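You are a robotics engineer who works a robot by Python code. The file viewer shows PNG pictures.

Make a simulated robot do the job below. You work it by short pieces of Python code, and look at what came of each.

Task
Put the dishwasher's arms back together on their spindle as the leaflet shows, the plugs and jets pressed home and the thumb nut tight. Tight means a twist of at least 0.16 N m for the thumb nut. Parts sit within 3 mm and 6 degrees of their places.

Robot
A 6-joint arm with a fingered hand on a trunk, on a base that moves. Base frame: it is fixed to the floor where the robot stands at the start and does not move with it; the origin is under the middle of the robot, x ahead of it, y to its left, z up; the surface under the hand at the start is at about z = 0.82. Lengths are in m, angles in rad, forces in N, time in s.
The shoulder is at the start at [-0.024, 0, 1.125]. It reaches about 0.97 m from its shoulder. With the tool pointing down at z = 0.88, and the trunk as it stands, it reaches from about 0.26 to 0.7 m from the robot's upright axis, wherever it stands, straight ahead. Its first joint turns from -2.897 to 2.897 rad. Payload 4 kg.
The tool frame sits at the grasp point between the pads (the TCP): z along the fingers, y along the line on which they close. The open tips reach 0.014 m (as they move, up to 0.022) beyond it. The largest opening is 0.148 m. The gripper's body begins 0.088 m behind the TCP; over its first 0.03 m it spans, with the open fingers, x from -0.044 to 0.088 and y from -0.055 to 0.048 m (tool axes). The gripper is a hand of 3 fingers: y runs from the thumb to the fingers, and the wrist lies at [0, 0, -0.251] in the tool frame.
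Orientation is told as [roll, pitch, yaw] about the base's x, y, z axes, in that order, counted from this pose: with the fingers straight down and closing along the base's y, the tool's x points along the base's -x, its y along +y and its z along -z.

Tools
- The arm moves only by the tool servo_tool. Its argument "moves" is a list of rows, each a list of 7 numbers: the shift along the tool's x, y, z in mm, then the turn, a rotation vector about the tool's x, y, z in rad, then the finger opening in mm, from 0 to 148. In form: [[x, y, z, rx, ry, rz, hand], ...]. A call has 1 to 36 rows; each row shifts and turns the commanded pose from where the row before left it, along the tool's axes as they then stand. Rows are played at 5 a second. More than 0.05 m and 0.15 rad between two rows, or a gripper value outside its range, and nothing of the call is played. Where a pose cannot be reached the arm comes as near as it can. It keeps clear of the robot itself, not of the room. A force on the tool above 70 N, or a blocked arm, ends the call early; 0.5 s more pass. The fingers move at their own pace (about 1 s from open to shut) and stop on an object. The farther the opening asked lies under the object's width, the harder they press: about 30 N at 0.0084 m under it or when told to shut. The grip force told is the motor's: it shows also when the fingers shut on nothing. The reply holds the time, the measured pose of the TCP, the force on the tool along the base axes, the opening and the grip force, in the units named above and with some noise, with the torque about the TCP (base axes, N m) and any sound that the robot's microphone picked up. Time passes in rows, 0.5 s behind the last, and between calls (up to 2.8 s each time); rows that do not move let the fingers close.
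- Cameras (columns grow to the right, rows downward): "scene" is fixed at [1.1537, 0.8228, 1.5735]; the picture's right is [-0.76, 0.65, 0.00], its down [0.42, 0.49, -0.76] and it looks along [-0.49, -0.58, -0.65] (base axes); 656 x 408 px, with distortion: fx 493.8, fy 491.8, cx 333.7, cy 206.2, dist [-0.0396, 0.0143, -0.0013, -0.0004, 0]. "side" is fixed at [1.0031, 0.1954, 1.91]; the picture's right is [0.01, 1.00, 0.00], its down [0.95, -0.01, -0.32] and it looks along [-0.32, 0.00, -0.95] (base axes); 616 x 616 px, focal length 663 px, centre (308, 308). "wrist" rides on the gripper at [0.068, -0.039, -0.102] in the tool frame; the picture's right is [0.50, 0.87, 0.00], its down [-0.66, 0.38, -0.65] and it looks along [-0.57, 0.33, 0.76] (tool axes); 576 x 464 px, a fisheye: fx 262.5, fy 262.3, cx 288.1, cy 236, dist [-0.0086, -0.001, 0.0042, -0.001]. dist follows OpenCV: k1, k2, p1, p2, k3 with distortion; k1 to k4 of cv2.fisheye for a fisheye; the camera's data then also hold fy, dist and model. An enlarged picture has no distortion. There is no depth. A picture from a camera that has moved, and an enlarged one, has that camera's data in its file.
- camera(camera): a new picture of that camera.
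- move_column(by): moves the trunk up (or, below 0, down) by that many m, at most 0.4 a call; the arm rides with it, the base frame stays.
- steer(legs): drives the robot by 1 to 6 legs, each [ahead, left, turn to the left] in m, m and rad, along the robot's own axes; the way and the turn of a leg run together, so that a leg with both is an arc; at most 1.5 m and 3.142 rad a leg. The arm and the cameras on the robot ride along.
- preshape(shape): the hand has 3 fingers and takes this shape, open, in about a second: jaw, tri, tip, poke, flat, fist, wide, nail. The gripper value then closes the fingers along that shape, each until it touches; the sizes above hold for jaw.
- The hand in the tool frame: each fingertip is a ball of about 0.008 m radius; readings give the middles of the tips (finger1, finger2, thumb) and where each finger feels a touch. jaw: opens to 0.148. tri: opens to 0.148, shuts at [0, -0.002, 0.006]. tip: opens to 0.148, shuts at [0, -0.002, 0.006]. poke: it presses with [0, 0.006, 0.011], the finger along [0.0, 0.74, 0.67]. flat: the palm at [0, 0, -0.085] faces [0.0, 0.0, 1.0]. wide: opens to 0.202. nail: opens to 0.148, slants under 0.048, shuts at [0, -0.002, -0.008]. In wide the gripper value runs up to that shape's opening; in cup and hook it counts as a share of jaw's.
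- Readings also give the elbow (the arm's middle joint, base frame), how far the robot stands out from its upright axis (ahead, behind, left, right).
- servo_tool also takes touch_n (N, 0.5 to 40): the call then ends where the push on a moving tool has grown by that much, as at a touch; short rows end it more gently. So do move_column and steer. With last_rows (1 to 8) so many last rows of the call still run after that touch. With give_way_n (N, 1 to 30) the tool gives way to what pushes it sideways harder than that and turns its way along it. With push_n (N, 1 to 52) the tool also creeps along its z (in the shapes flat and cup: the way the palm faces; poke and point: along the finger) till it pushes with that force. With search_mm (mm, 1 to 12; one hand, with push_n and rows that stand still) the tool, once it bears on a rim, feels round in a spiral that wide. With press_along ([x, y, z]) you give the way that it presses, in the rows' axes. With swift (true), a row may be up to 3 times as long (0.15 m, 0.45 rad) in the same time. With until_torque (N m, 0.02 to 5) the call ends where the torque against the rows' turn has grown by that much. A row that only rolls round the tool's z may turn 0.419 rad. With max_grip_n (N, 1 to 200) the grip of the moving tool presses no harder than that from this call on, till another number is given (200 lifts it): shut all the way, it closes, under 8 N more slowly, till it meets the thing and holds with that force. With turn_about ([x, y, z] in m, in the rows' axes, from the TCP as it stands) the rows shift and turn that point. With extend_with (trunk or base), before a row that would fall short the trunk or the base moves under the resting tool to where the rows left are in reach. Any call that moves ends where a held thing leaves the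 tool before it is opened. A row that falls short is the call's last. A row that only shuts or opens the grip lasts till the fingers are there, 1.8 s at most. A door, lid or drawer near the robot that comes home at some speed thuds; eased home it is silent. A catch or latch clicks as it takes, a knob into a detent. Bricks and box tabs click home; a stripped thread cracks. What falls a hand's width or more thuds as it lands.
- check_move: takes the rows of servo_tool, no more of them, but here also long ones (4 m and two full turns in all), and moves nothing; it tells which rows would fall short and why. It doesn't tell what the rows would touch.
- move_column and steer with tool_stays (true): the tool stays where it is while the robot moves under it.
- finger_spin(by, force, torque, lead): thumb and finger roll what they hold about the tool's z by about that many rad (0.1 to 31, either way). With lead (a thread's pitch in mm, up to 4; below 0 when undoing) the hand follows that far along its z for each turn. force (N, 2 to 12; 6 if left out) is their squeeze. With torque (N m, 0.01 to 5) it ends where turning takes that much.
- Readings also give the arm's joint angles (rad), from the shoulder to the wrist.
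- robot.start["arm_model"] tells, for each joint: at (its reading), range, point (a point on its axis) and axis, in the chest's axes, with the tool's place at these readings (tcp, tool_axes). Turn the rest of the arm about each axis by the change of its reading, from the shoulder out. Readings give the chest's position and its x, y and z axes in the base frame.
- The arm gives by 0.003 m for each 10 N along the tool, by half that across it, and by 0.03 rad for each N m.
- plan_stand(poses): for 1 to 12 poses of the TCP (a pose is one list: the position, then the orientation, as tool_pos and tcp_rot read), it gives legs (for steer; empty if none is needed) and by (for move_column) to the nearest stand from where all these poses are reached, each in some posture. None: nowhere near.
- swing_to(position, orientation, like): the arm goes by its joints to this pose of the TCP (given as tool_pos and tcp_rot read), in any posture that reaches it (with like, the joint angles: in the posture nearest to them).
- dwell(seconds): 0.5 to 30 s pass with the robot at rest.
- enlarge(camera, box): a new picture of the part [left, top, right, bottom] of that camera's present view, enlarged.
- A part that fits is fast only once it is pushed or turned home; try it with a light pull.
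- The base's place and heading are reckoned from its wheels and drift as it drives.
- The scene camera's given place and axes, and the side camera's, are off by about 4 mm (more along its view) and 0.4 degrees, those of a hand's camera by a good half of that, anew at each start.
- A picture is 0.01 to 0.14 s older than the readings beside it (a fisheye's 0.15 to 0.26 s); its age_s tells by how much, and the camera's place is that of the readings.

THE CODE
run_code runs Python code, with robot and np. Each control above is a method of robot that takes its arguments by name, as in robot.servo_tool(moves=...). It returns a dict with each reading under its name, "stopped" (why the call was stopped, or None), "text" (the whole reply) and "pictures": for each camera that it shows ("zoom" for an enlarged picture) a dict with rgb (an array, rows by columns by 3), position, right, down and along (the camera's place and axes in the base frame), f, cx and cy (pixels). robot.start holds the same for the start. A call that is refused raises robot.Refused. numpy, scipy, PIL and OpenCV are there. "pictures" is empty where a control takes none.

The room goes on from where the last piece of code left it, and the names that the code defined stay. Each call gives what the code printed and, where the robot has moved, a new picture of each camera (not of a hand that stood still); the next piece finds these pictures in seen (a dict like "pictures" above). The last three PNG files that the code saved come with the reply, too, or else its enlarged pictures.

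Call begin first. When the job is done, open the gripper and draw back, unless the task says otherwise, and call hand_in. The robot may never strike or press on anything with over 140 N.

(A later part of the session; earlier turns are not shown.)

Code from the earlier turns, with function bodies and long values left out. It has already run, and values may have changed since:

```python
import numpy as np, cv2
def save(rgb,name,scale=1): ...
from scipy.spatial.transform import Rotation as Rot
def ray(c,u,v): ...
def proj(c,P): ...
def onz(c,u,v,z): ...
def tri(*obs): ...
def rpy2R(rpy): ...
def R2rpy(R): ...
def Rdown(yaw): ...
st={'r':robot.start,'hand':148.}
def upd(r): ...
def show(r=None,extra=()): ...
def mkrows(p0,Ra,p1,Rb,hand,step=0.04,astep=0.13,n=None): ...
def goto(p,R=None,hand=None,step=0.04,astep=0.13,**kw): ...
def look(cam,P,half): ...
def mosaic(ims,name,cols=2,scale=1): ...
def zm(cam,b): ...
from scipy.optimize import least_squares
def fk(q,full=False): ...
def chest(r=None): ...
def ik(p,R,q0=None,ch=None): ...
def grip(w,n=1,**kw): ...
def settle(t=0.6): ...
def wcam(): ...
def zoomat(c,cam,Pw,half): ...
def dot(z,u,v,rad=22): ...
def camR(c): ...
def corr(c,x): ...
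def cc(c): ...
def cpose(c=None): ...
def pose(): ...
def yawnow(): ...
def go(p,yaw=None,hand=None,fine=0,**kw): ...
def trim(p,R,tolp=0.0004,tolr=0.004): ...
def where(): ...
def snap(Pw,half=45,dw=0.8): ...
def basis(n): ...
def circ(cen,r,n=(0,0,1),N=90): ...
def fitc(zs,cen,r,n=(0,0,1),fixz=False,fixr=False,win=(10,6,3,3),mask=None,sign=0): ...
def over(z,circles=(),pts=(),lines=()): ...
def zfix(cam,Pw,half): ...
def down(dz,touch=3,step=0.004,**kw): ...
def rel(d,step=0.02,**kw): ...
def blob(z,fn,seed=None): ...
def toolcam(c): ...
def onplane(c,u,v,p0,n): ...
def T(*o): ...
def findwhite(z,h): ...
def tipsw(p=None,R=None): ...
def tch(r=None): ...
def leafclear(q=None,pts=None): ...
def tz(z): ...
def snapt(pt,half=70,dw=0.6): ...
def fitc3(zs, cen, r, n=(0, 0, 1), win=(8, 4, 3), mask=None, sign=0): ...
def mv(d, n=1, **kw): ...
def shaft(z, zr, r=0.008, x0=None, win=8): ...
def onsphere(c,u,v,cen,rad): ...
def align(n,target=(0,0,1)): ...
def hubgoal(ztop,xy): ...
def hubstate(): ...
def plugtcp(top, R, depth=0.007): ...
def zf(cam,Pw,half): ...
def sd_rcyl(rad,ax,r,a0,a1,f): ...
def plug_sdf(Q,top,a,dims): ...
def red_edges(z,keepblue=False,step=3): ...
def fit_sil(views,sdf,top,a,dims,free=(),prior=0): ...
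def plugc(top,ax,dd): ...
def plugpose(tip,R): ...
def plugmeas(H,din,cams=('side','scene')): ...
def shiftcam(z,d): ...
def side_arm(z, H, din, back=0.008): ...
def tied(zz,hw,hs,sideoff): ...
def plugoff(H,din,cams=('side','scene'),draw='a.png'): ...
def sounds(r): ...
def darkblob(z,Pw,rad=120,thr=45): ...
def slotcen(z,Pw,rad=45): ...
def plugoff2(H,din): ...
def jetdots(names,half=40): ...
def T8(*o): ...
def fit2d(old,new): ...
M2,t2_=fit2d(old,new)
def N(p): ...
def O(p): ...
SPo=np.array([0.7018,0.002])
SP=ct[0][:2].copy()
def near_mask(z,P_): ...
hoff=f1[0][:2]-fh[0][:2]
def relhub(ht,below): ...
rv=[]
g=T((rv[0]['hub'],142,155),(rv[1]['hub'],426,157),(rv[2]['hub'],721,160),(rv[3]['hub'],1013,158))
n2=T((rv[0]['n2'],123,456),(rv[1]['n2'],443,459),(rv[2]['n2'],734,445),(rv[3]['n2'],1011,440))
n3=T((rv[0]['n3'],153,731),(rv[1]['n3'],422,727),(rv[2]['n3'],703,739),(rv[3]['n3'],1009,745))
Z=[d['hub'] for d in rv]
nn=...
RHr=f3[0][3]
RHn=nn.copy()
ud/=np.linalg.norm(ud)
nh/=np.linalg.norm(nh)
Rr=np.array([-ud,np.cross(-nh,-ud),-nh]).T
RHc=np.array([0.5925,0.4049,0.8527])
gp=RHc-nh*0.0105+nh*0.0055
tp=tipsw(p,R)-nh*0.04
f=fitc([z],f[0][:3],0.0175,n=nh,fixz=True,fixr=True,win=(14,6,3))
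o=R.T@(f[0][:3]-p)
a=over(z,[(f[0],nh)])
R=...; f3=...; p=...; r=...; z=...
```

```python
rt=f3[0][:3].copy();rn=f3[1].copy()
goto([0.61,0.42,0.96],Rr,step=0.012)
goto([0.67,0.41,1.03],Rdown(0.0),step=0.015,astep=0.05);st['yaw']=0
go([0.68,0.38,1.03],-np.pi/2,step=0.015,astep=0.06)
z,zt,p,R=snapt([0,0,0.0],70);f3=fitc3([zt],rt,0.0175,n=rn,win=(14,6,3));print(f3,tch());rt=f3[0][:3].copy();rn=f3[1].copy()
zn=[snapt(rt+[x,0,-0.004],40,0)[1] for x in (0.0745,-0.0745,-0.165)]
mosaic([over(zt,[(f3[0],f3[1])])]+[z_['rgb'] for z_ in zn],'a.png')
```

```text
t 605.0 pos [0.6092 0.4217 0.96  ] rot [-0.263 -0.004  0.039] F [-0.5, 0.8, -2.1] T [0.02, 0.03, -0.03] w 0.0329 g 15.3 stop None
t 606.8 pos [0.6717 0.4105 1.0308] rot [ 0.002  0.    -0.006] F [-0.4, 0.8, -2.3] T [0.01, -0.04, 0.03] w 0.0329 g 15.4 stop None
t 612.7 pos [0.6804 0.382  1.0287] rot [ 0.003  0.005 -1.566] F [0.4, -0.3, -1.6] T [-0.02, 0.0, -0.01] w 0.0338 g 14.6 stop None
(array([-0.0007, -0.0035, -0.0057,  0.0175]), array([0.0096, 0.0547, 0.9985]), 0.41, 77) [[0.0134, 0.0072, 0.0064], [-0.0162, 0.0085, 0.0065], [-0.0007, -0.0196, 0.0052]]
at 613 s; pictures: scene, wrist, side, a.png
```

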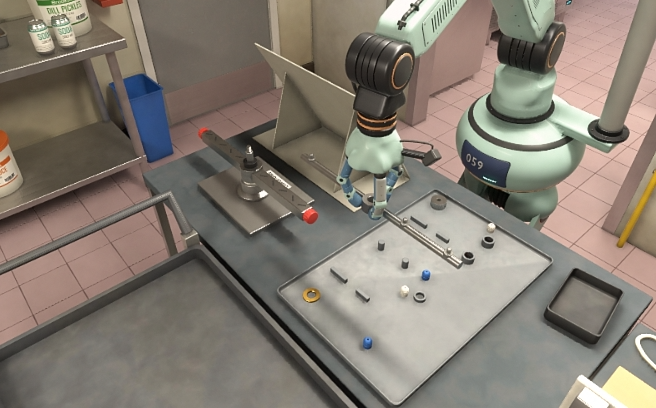

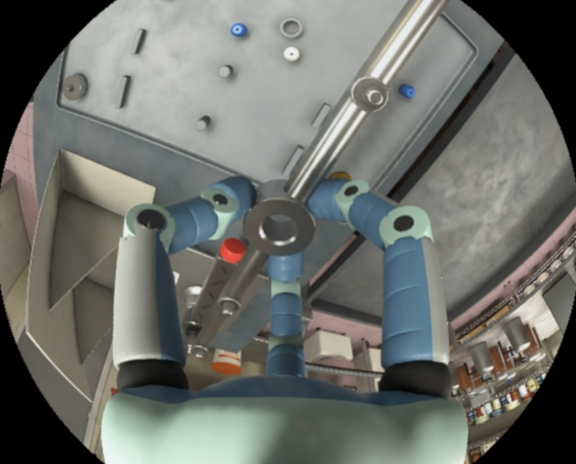

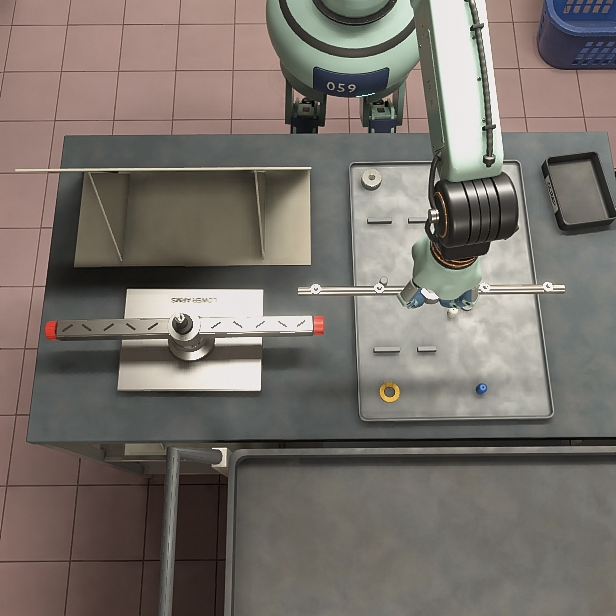

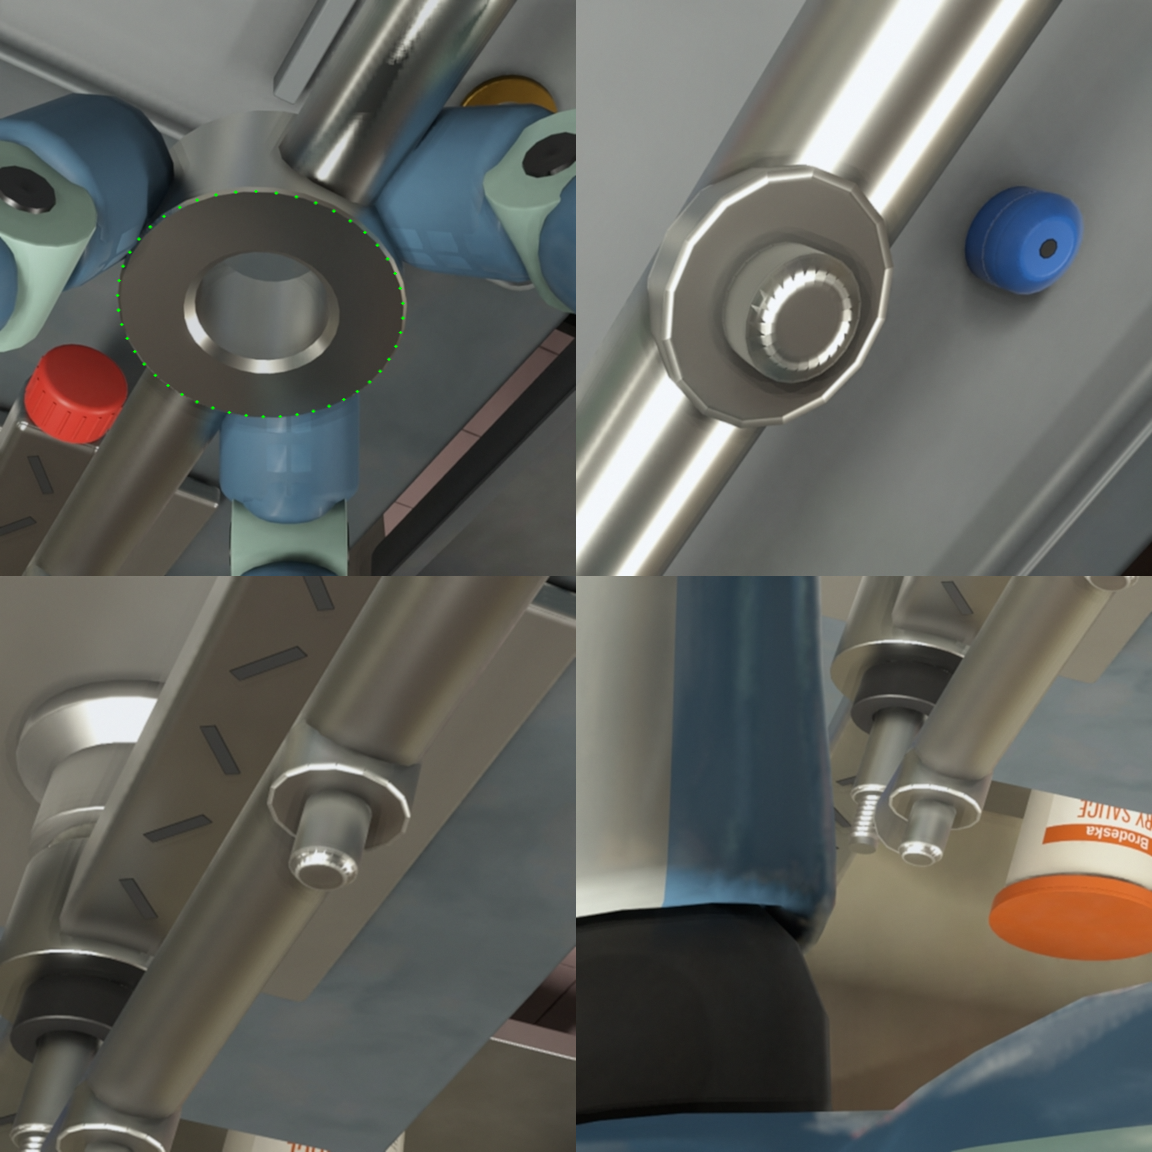

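```python
ob=[(zn[0],807-576,321,0.0745),(zn[1],322,874-576,-0.0745),(zn[2],920-576,858-576,-0.165)]
oc,dc=ray(zt,*proj(zt,rt)[0])
def res(x):
    Rm=Rot.from_rotvec(x[3:]).as_matrix();out=[]
    for z_,u,v,s_ in ob:
        o,d=ray(z_,u,v);Pw=x[:3]+Rm@np.array([s_,0,-0.0067]);out+=list(((Pw-o)-d*((Pw-o)@d))*1000)
    out+=list(((x[:3]-oc)-dc*((x[:3]-oc)@dc))*2000);out+=list((x[:3]-rt)*500);out.append(((Rm[:,2]-rn)[1])*50)
    return np.array(out)
s=least_squares(res,np.r_[rt,-0.05,0,0]);Rm=Rot.from_rotvec(s.x[3:]).as_matrix();print(s.x,Rm,np.round(s.fun,2))
rt=s.x[:3].copy();rn=Rm[:,2].copy()
# wash arm direction in the present frame
wyaw=0.031+np.arctan2(M2[1,0],M2[0,0]);print(wyaw)
Rw=Rdown(-np.pi/2+0.02)@Rm.T;print(R2rpy(Rw))
def rgoal(ztop,xy): return np.r_[xy,ztop]-Rw@rt
goto(rgoal(1.04,[0.70,0.2]),Rw,step=0.015,astep=0.03)
goto(rgoal(1.04,[0.7035,0.0075]),Rw,step=0.015)
goto(rgoal(1.0,[0.7035,0.0075]),Rw,step=0.006)
z,zt,p,R=snapt([0,0,0.06],70)
fh=fitc([z],[*SP,0.9115],0.0259,fixz=True,fixr=True,mask=lambda z,P_:((P_[:,0]-SP[0])<-0.012)&((P_[:,1]-SP[1])>-0.012));print(fh,p+R@rt,R@rn)
mosaic([over(z,[fh[0]]),zf('scene',[*SPo,0.965],28)['rgb']],'a.png')
```

```text
[-0.0009 -0.0034 -0.0055 -0.0536 -0.0046 -0.0281] [[ 0.9996  0.0282 -0.0038]
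 [-0.028   0.9982  0.0536]
 [ 0.0053 -0.0535  0.9986]] [ 0.14 -0.27  0.1  -0.02 -0.02 -0.02  0.   -0.11  0.06 -0.04  0.18 -0.09 -0.1   0.09  0.1  -0.06]
0.04375032728723429
[-0.0536  0.0038 -1.579 ]
t 616.4 pos [0.7024 0.1999 1.034 ] rot [-0.056  0.002 -1.588] F [0.3, 1.1, -2.0] T [0.06, -0.03, 0.0] w 0.0338 g 14.7 stop None
t 619.5 pos [0.7045 0.0092 1.0361] rot [-0.055  0.004 -1.571] F [0.0, 0.1, -1.6] T [-0.01, 0.0, 0.01] w 0.0338 g 15.0 stop None
t 621.4 pos [0.7044 0.0116 0.9932] rot [-0.055  0.005 -1.579] F [0.1, 0.0, -2.2] T [0.01, -0.02, -0.02] w 0.0338 g 15.0 stop None
(array([0.7042, 0.0075, 0.9115, 0.0259]), 0.23) [0.7039 0.0086 0.999 ] [-0.0024 -0.001  -1.    ]
at 622 s; pictures: scene, wrist, side, a.png
```

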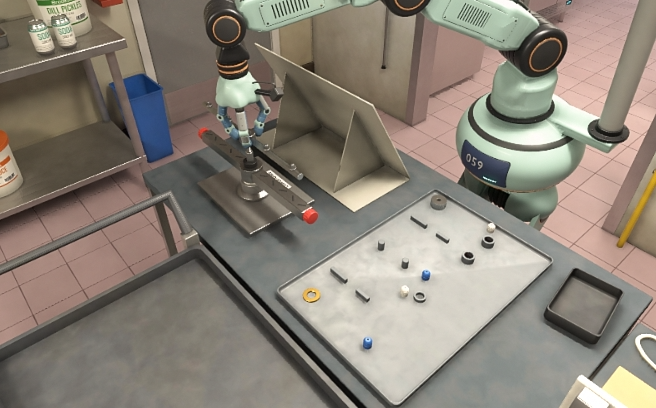

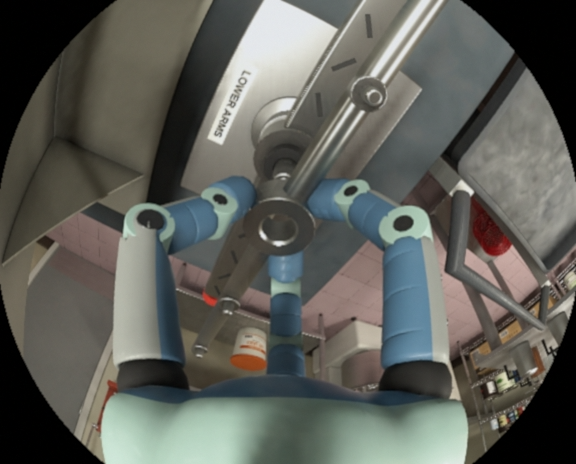

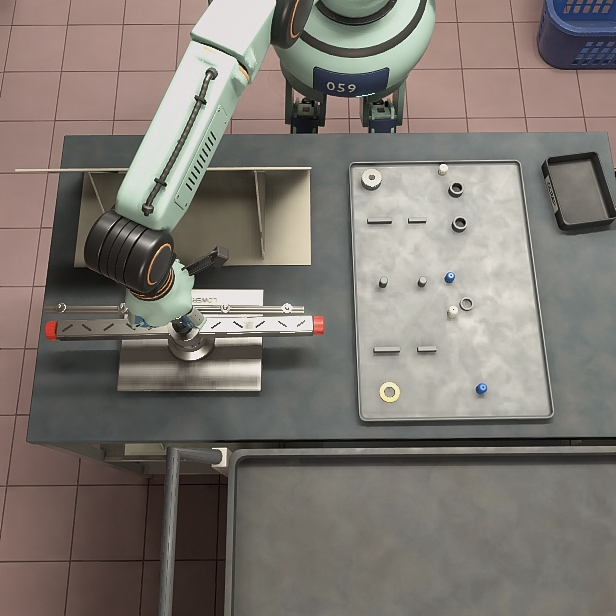

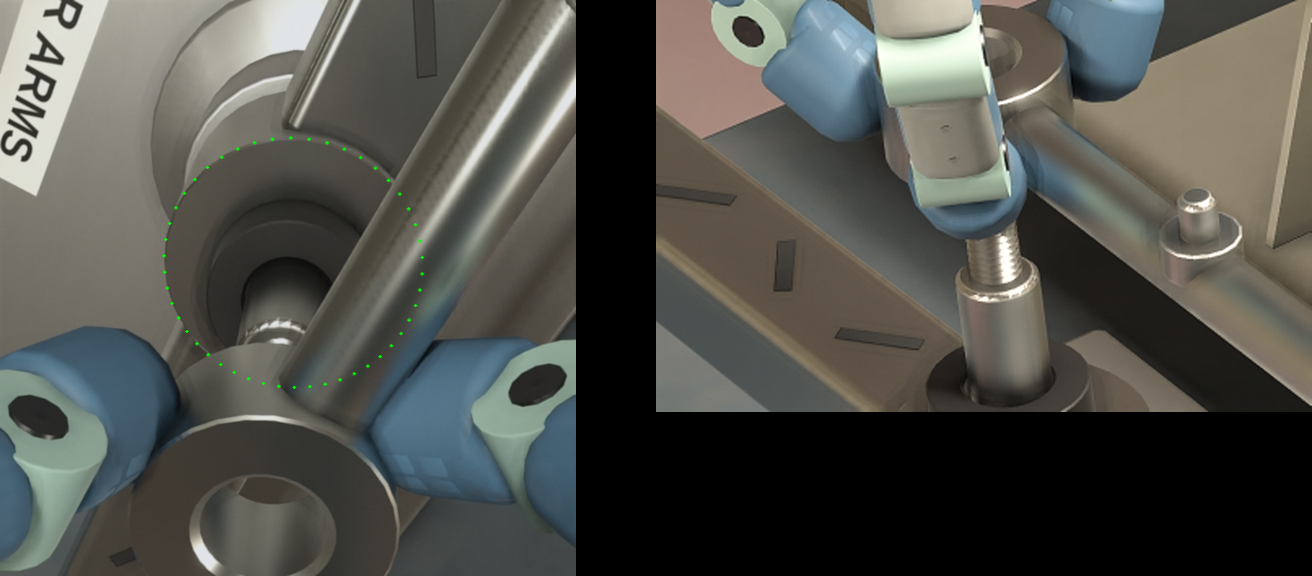

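```python
def relhub2():
    z,zt,p,R=snapt([0,0,0.045],70)
    fh=fitc([z],[*SP,0.9115],0.0259,fixz=True,fixr=True,win=(12,6,3),mask=lambda z,P_:((P_[:,0]-SP[0])<-0.012)&((P_[:,1]-SP[1])>-0.005)|((P_[:,1]-SP[1])>0.02)&((P_[:,0]-SP[0])<0.0))
    d=fh[0][:2]+hoff-(p+R@(rt+rn*0.021))[:2];print('hub',fh,'off',d,'top z',(p+R@rt)[2],'F',st['r']['mean force'],st['r']['wrist_torque']);return d,over(z,[fh[0]])
d=fh[0][:2]+hoff-(p+R@(rt+rn*0.021))[:2];print(d)
mv([d[0],d[1],-0.011],4)
d,a=relhub2()
mv([d[0],d[1],-0.012],6,touch_n=3)
d,b=relhub2()
if np.linalg.norm(d)>0.0005: mv([d[0]*0.8,d[1]*0.8,-0.001],1)
r=mv([0,0,-0.016],12,touch_n=3)
d,c=relhub2()
mosaic([a,b,c],'a.png',cols=3)
```

```text
[ 0.0003 -0.0018]
t 623.3 pos [0.7072 0.0081 0.9813] rot [-0.055  0.005 -1.579] F [-0.3, 0.2, -2.5] T [0.03, -0.03, -0.02] w 0.0338 g 14.3 stop None
hub (array([0.703 , 0.0091, 0.9115, 0.0259]), 0.71) off [-0.0005  0.0014] top z 0.9874183270178709 F [-0.07, 0.35, -1.95] [0.02, 0.03, 0.01]
t 625.6 pos [0.705  0.0099 0.9711] rot [-0.055  0.005 -1.579] F [-0.8, 1.2, -2.9] T [0.01, 0.0, 0.0] w 0.0338 g 14.3 stop None
hub (array([0.704 , 0.0096, 0.9115, 0.0259]), 0.99) off [0.0003 0.0007] top z 0.976172863835485 F [-0.03, -0.28, -1.96] [-0.03, -0.01, 0.02]
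t 626.6 pos [0.7052 0.0098 0.9707] rot [-0.055  0.005 -1.579] F [-0.7, -0.4, -1.9] T [0.0, 0.02, 0.0] w 0.0331 g 14.2 stop None
t 628.8 pos [0.7069 0.0095 0.9616] rot [-0.055  0.005 -1.579] F [-0.6, 0.7, -0.7] T [-0.02, 0.01, 0.04] w 0.0332 g 14.6 stop stopped in row 8: the force on the tool changed by as much as was asked; the commanded pose now lies on the row's line, as far along as the tool got
hub (array([0.703 , 0.0086, 0.9115, 0.0259]), 1.11) off [-0.0004  0.    ] top z 0.9682088694698082 F [-0.2, 0.37, -1.12] [0.0, 0.0, 0.0]
at 629 s; pictures: scene, wrist, side, a.png
```

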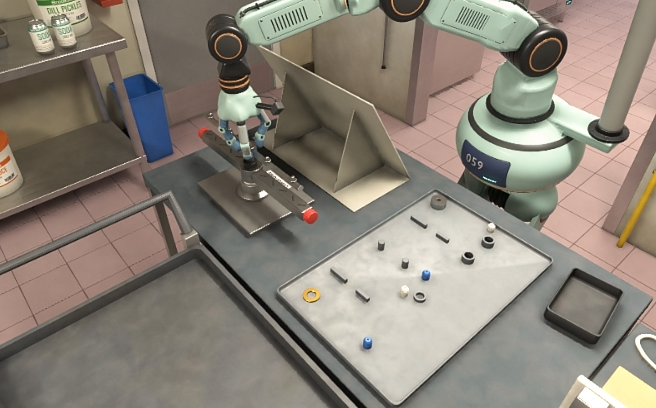

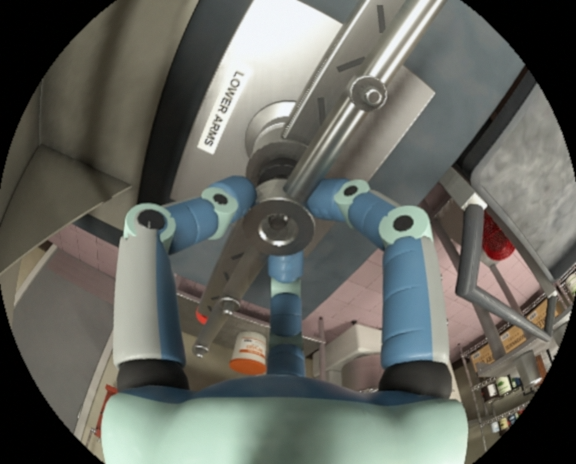

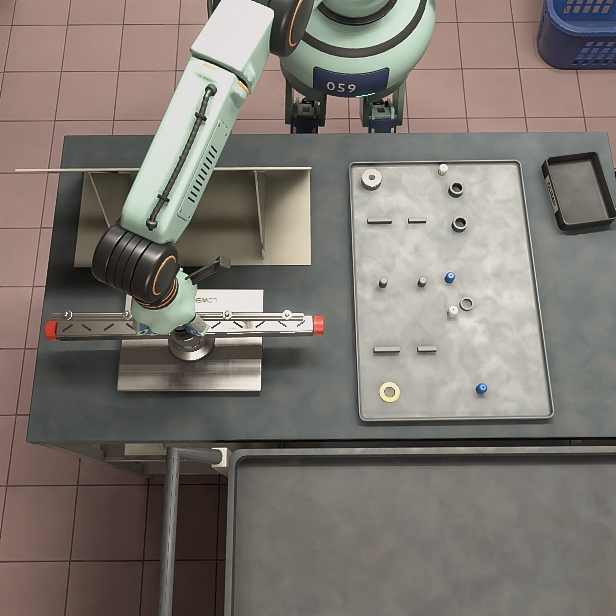

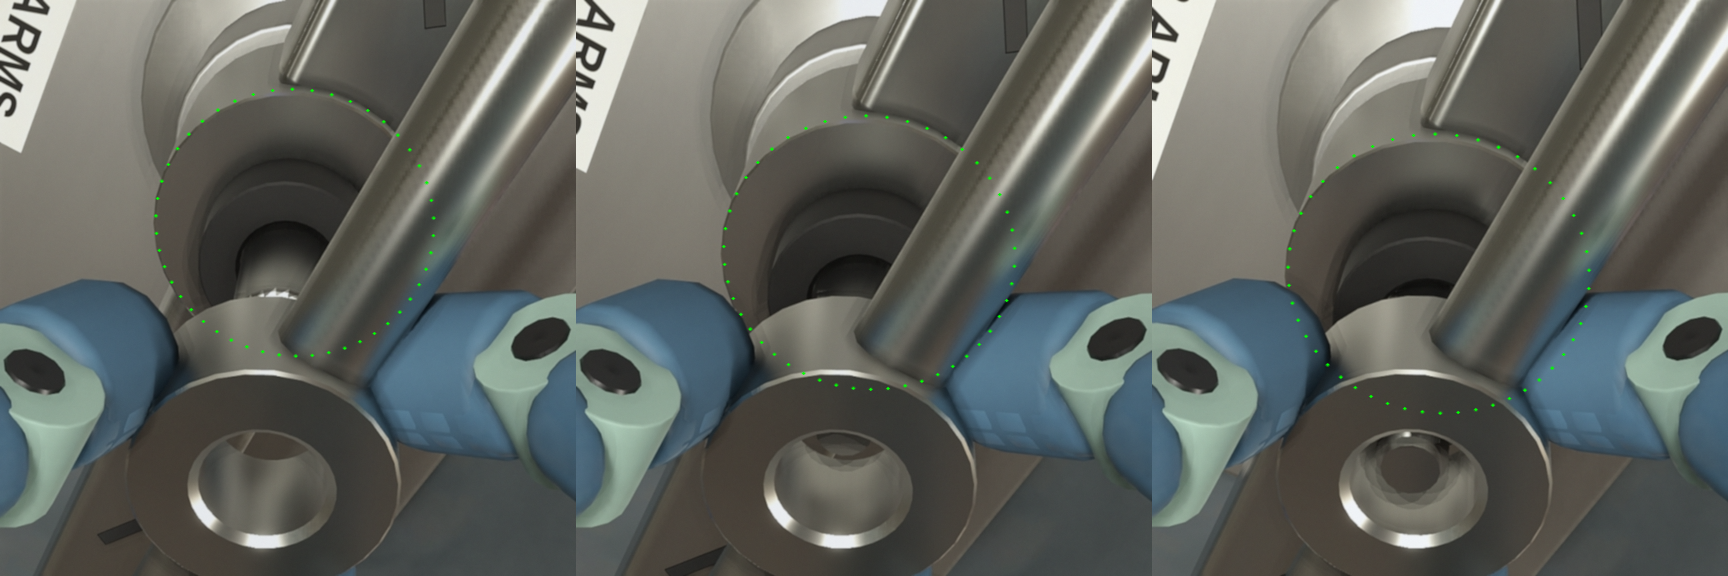

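```python
z,zt,p,R=snapt(rt+[0,0,0.003],40)
f3=fitc3([zt],rt,0.0175,n=rn,win=(6,3));hc_=p+R@f3[0][:3];print(f3,hc_)
u,v=proj(z,[*hc_[:2],0.9635])[0];print(u,v)
save(over(z,[np.r_[hc_[:2],0.9635,0.004],(np.r_[hc_,0.0175],R@f3[1])]),'a.png',1.5)
save(zf('scene',[*SPo,0.95],22)['rgb'],'b.png',1.4)
```

```text
(array([-0.0015, -0.0032, -0.0048,  0.0175]), array([-0.0082,  0.0516,  0.9986]), 0.29, 75) [0.7034 0.0073 0.9675]
290.46048590043796 281.57668689944046
at 630 s; pictures: scene, wrist, side, a.png, b.png
```

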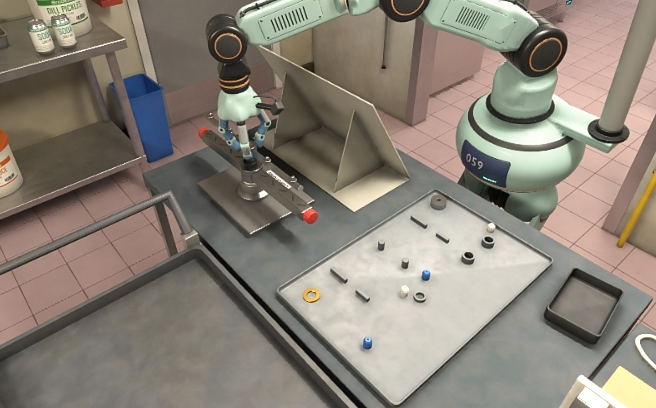

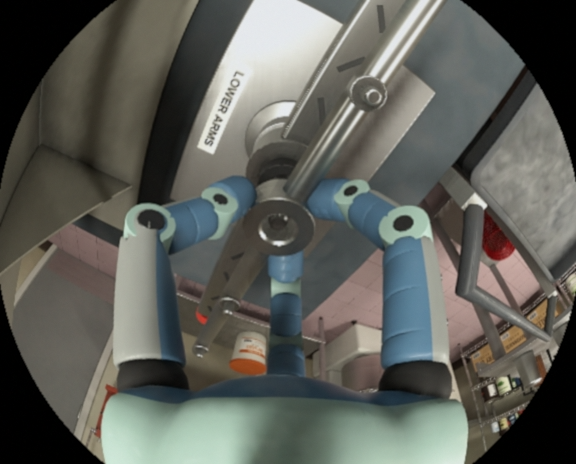

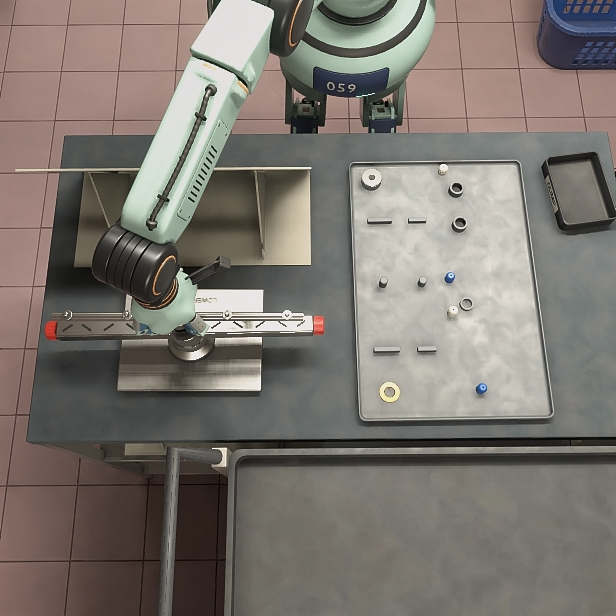

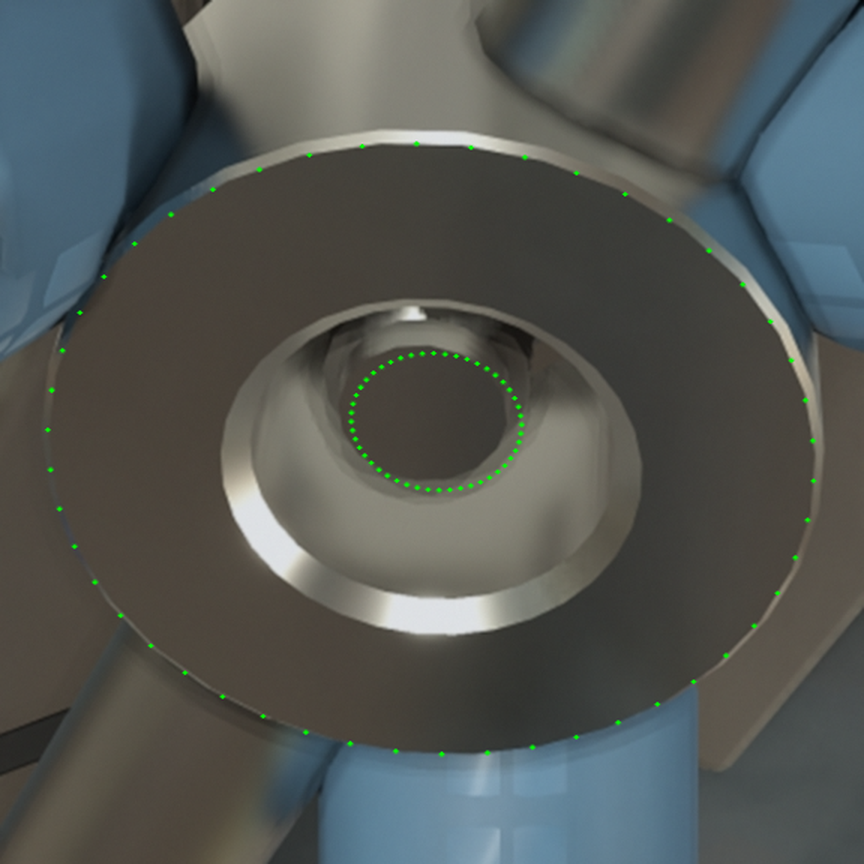

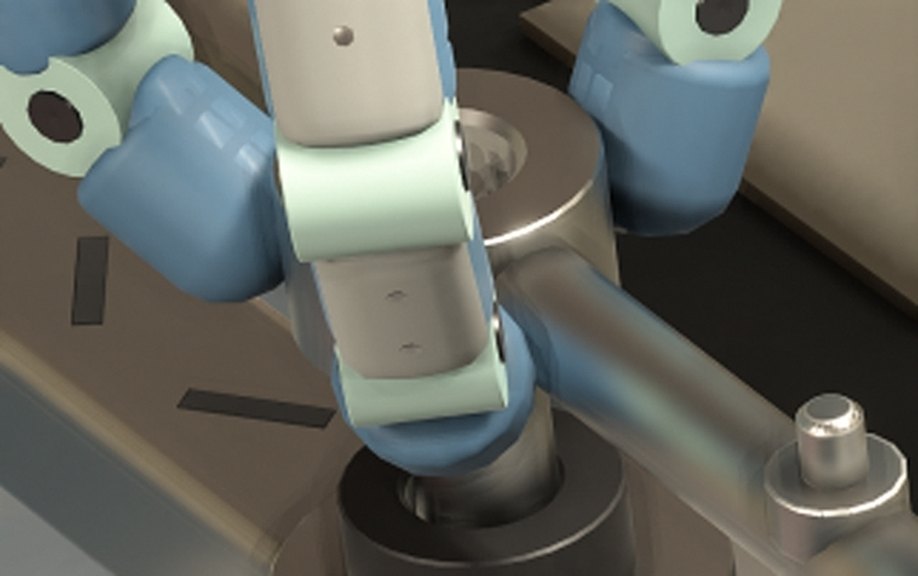

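```python
import inspect
where()
```

```text
  true-ish [0.7064 0.0088 0.9625] [-0.0562  0.0017 -1.5784]
at 630 s; pictures: none, as the robot has not moved
```

```python
print(rt, rn, SP, st['hand'])
z,zt,p,R=snapt(rt,half=70)
save(z['rgb'],'a.png') if 'rgb' in z else print(z.keys())
```

```text
[-0.0009 -0.0034 -0.0055] [-0.0038  0.0536  0.9986] [0.7028 0.0079] 0
at 631 s; pictures: scene, wrist, side, a.png
```

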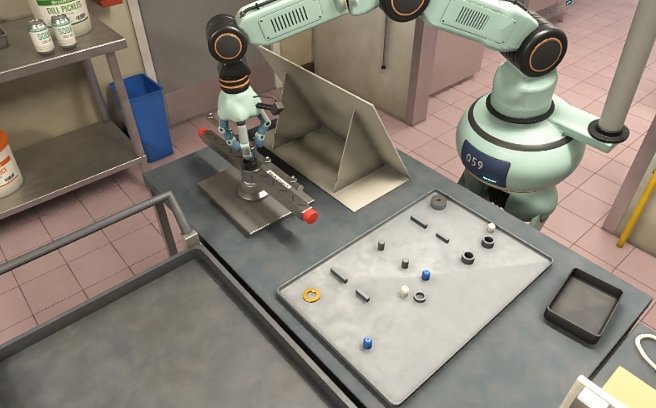

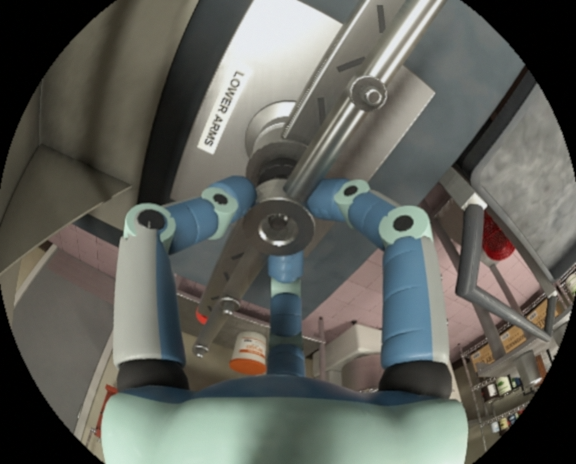

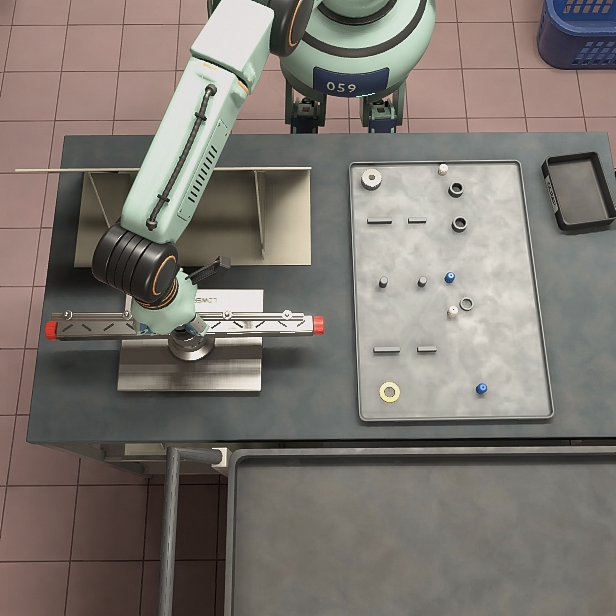

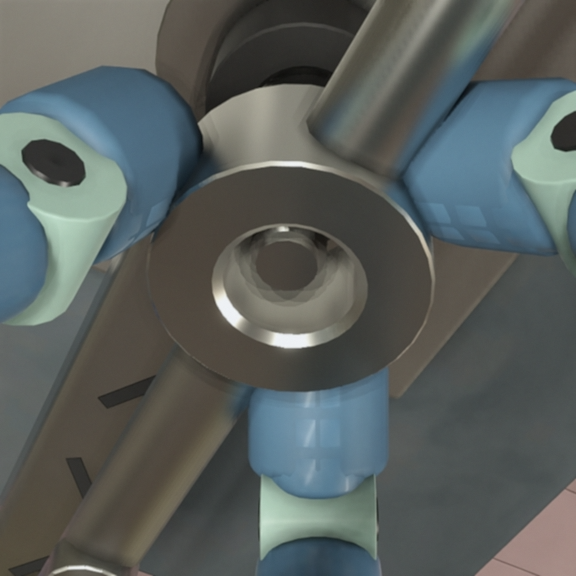

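```python
mv([-0.0005,0.0001,0])
r=mv([0,0,-0.008],n=8,touch_n=5)
r=settle(0.6);print(r['mean force'],r['wrist_torque']);where()
z,zt,p,R=snapt(rt,half=70,dw=0)
save(z['rgb'],'a.png')
```

```text
t 630.8 pos [0.7068 0.0095 0.9616] rot [-0.055  0.005 -1.579] F [-0.8, 0.5, -1.9] T [0.05, 0.01, 0.0] w 0.0332 g 14.5 stop None
t 632.7 pos [0.7051 0.0098 0.956 ] rot [-0.055  0.005 -1.579] F [1.2, -0.4, -2.2] T [0.02, -0.01, -0.02] w 0.0332 g 15.3 stop None
[0.1, 0.2, -1.84] [-0.01, 0.0, -0.03]
  true-ish [0.7074 0.0106 0.9545] [-0.057   0.0038 -1.5811]
at 633 s; pictures: scene, wrist, side, a.png
```

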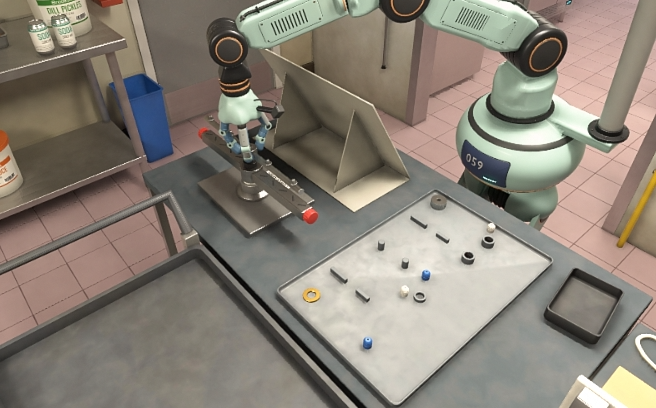

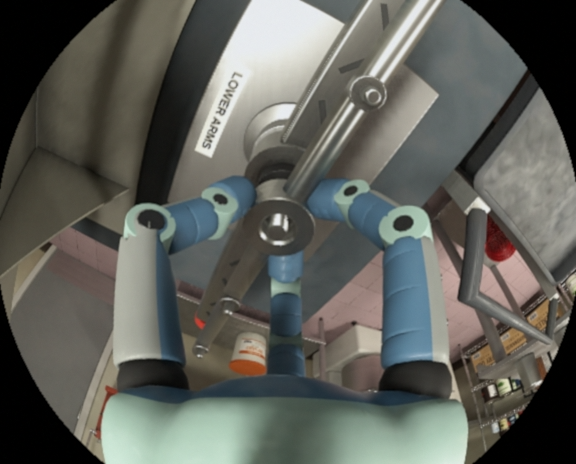

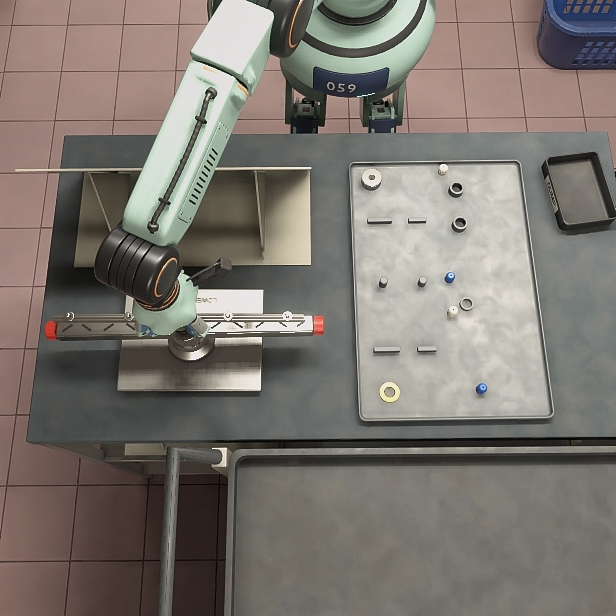

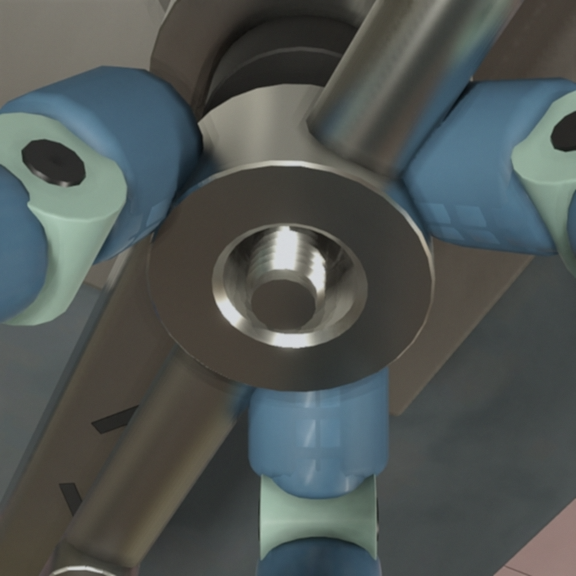

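```python
r=mv([0,0,-0.02],n=14,touch_n=4)
r=settle(0.6);print(r['mean force'],r['wrist_torque']);p,R=where();print('hub top',p+R@rt)
z,zt,p,R=snapt(rt,half=70,dw=0)
a=zf('scene',[*SPo,0.92],40)
mosaic([z['rgb'],a['rgb']],'a.png')
```

```text
t 636.6 pos [0.7067 0.0104 0.9401] rot [-0.054  0.004 -1.58 ] F [0.8, 0.4, -0.7] T [0.02, -0.02, 0.02] w 0.0327 g 15.0 stop stopped in row 14: the force on the tool changed by as much as was asked; the commanded pose now lies on the row's line, as far along as the tool got
[-0.07, -0.03, -0.4] [0.02, 0.0, 0.0]
  true-ish [0.7078 0.0087 0.939 ] [-0.0568  0.0025 -1.5804]
hub top [0.7047 0.0078 0.9446]
at 637 s; pictures: scene, wrist, side, a.png
```

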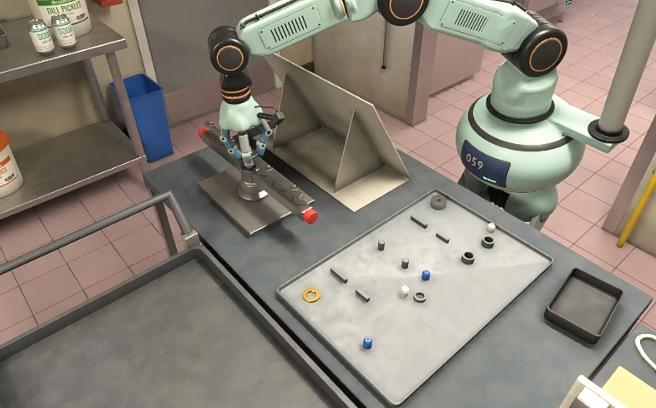

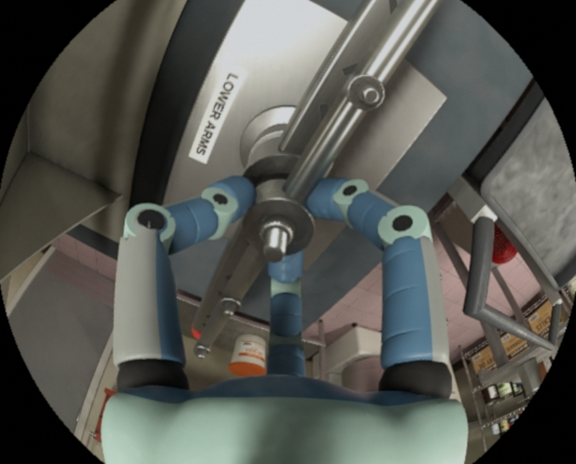

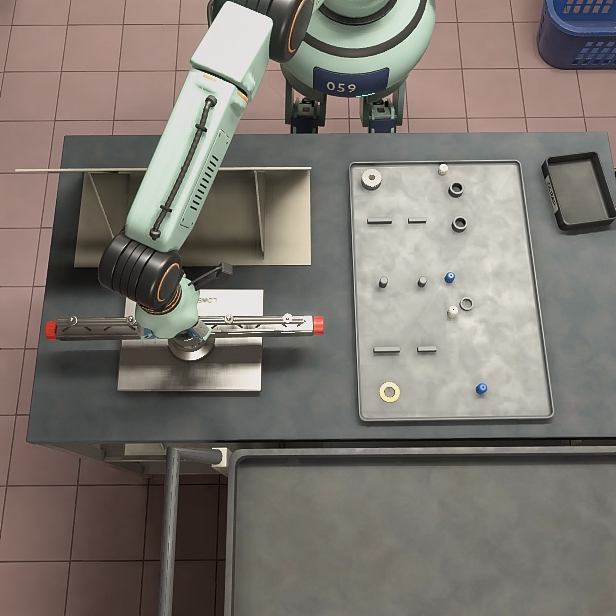

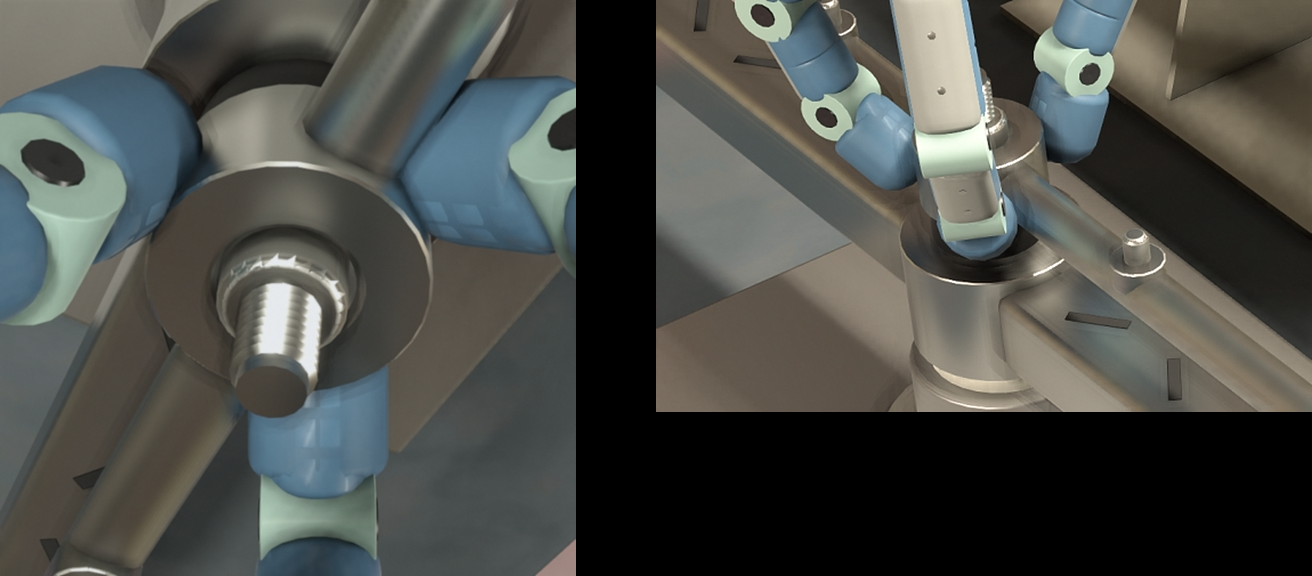

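```python
r=grip(42,2);r=grip(56,2);show(r)
r=mv([0,0,0.06],n=6)
r=settle(0.6);where()
a=zf('scene',[*SPo,0.92],40);b=zf('side',[*SPo,0.92],150)
z=snap([*SP,0.945],60,dw=0)
mosaic([z['rgb'],a['rgb'],b['rgb']],'a.png')
```

```text
t 639.3 pos [0.7065 0.0096 0.9387] rot [-0.057  0.003 -1.58 ] F [0.6, -0.4, -0.3] T [0.02, -0.01, 0.04] w 0.0557 g 0.1 stop None
t 641.0 pos [0.705  0.0099 1.0003] rot [-0.055  0.002 -1.58 ] F [-0.2, 0.1, 0.1] T [-0.04, -0.01, 0.01] w 0.0557 g 0.1 stop None
  true-ish [0.7056 0.0087 0.9982] [-0.0551  0.0039 -1.5818]
at 642 s; pictures: scene, wrist, side, a.png
```

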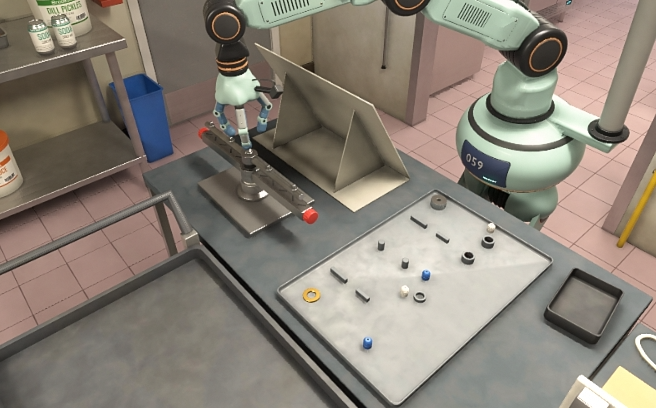

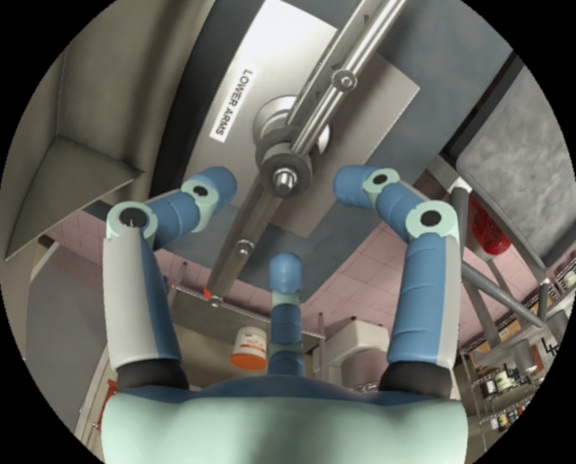

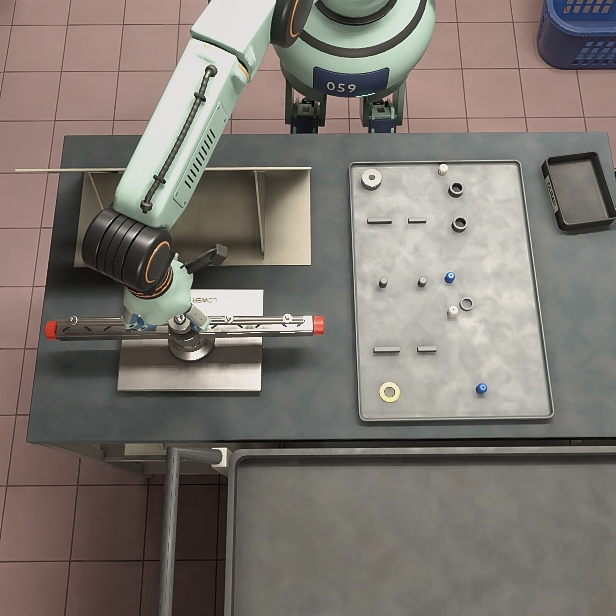

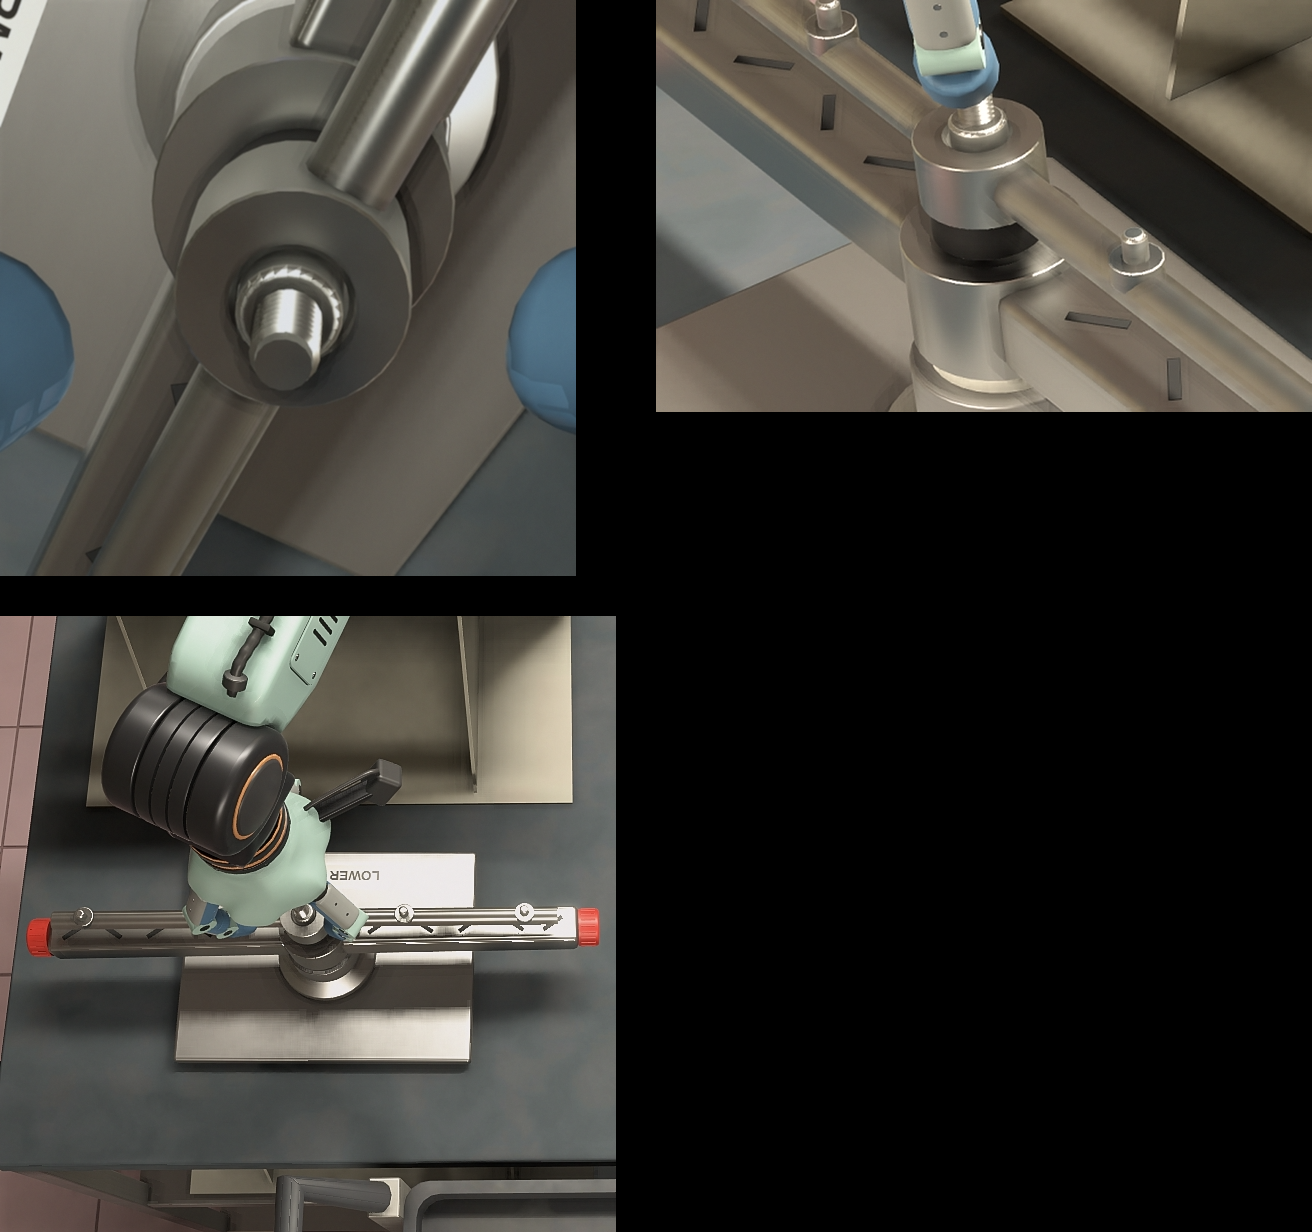

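```python
BW=N(np.array([0.788,0.333,0.826]));print(BW)
go([0.705,0.009,1.04],-np.pi/2)
go([0.76,0.30,1.03],-np.pi/2)
upd(robot.preshape(shape='nail'));st['hand']=60;grip(60,1)
go([BW[0],BW[1],0.90],-np.pi/2,fine=1)
z1=snap([BW[0],BW[1],0.826],35);where()
f=fitc([z1],[BW[0],BW[1],0.8265],0.017,fixz=True,win=(25,12,6,3));print(f)
save(over(z1,[f[0]]),'a.png');print(st['r']['fingertips'])
```

```text
[0.7843 0.3401 0.826 ]
t 642.3 pos [0.7031 0.0098 1.042 ] rot [ 0.001 -0.001 -1.57 ] F [0.2, 0.3, -0.3] T [0.01, 0.0, 0.01] w 0.0557 g 0.0 stop None
t 644.3 pos [0.7607 0.3037 1.0303] rot [ 0.    -0.003 -1.57 ] F [0.2, 0.0, 0.1] T [0.0, 0.02, 0.01] w 0.0557 g 0.0 stop None
t 648.8 pos [0.7859 0.3416 0.8992] rot [ 0.003  0.004 -1.569] F [0.9, 0.0, -0.2] T [0.01, -0.01, -0.01] w 0.0592 g 0.2 stop None
  true-ish [0.7848 0.3407 0.9001] [-0.0013 -0.0011 -1.5695]
(array([0.7865, 0.3414, 0.8265, 0.0175]), 1.02)
[[0.033, 0.0188, -0.0008], [-0.0324, 0.0187, -0.0005], [0.0, -0.037, -0.001]]
at 651 s; pictures: scene, wrist, side, a.png
```

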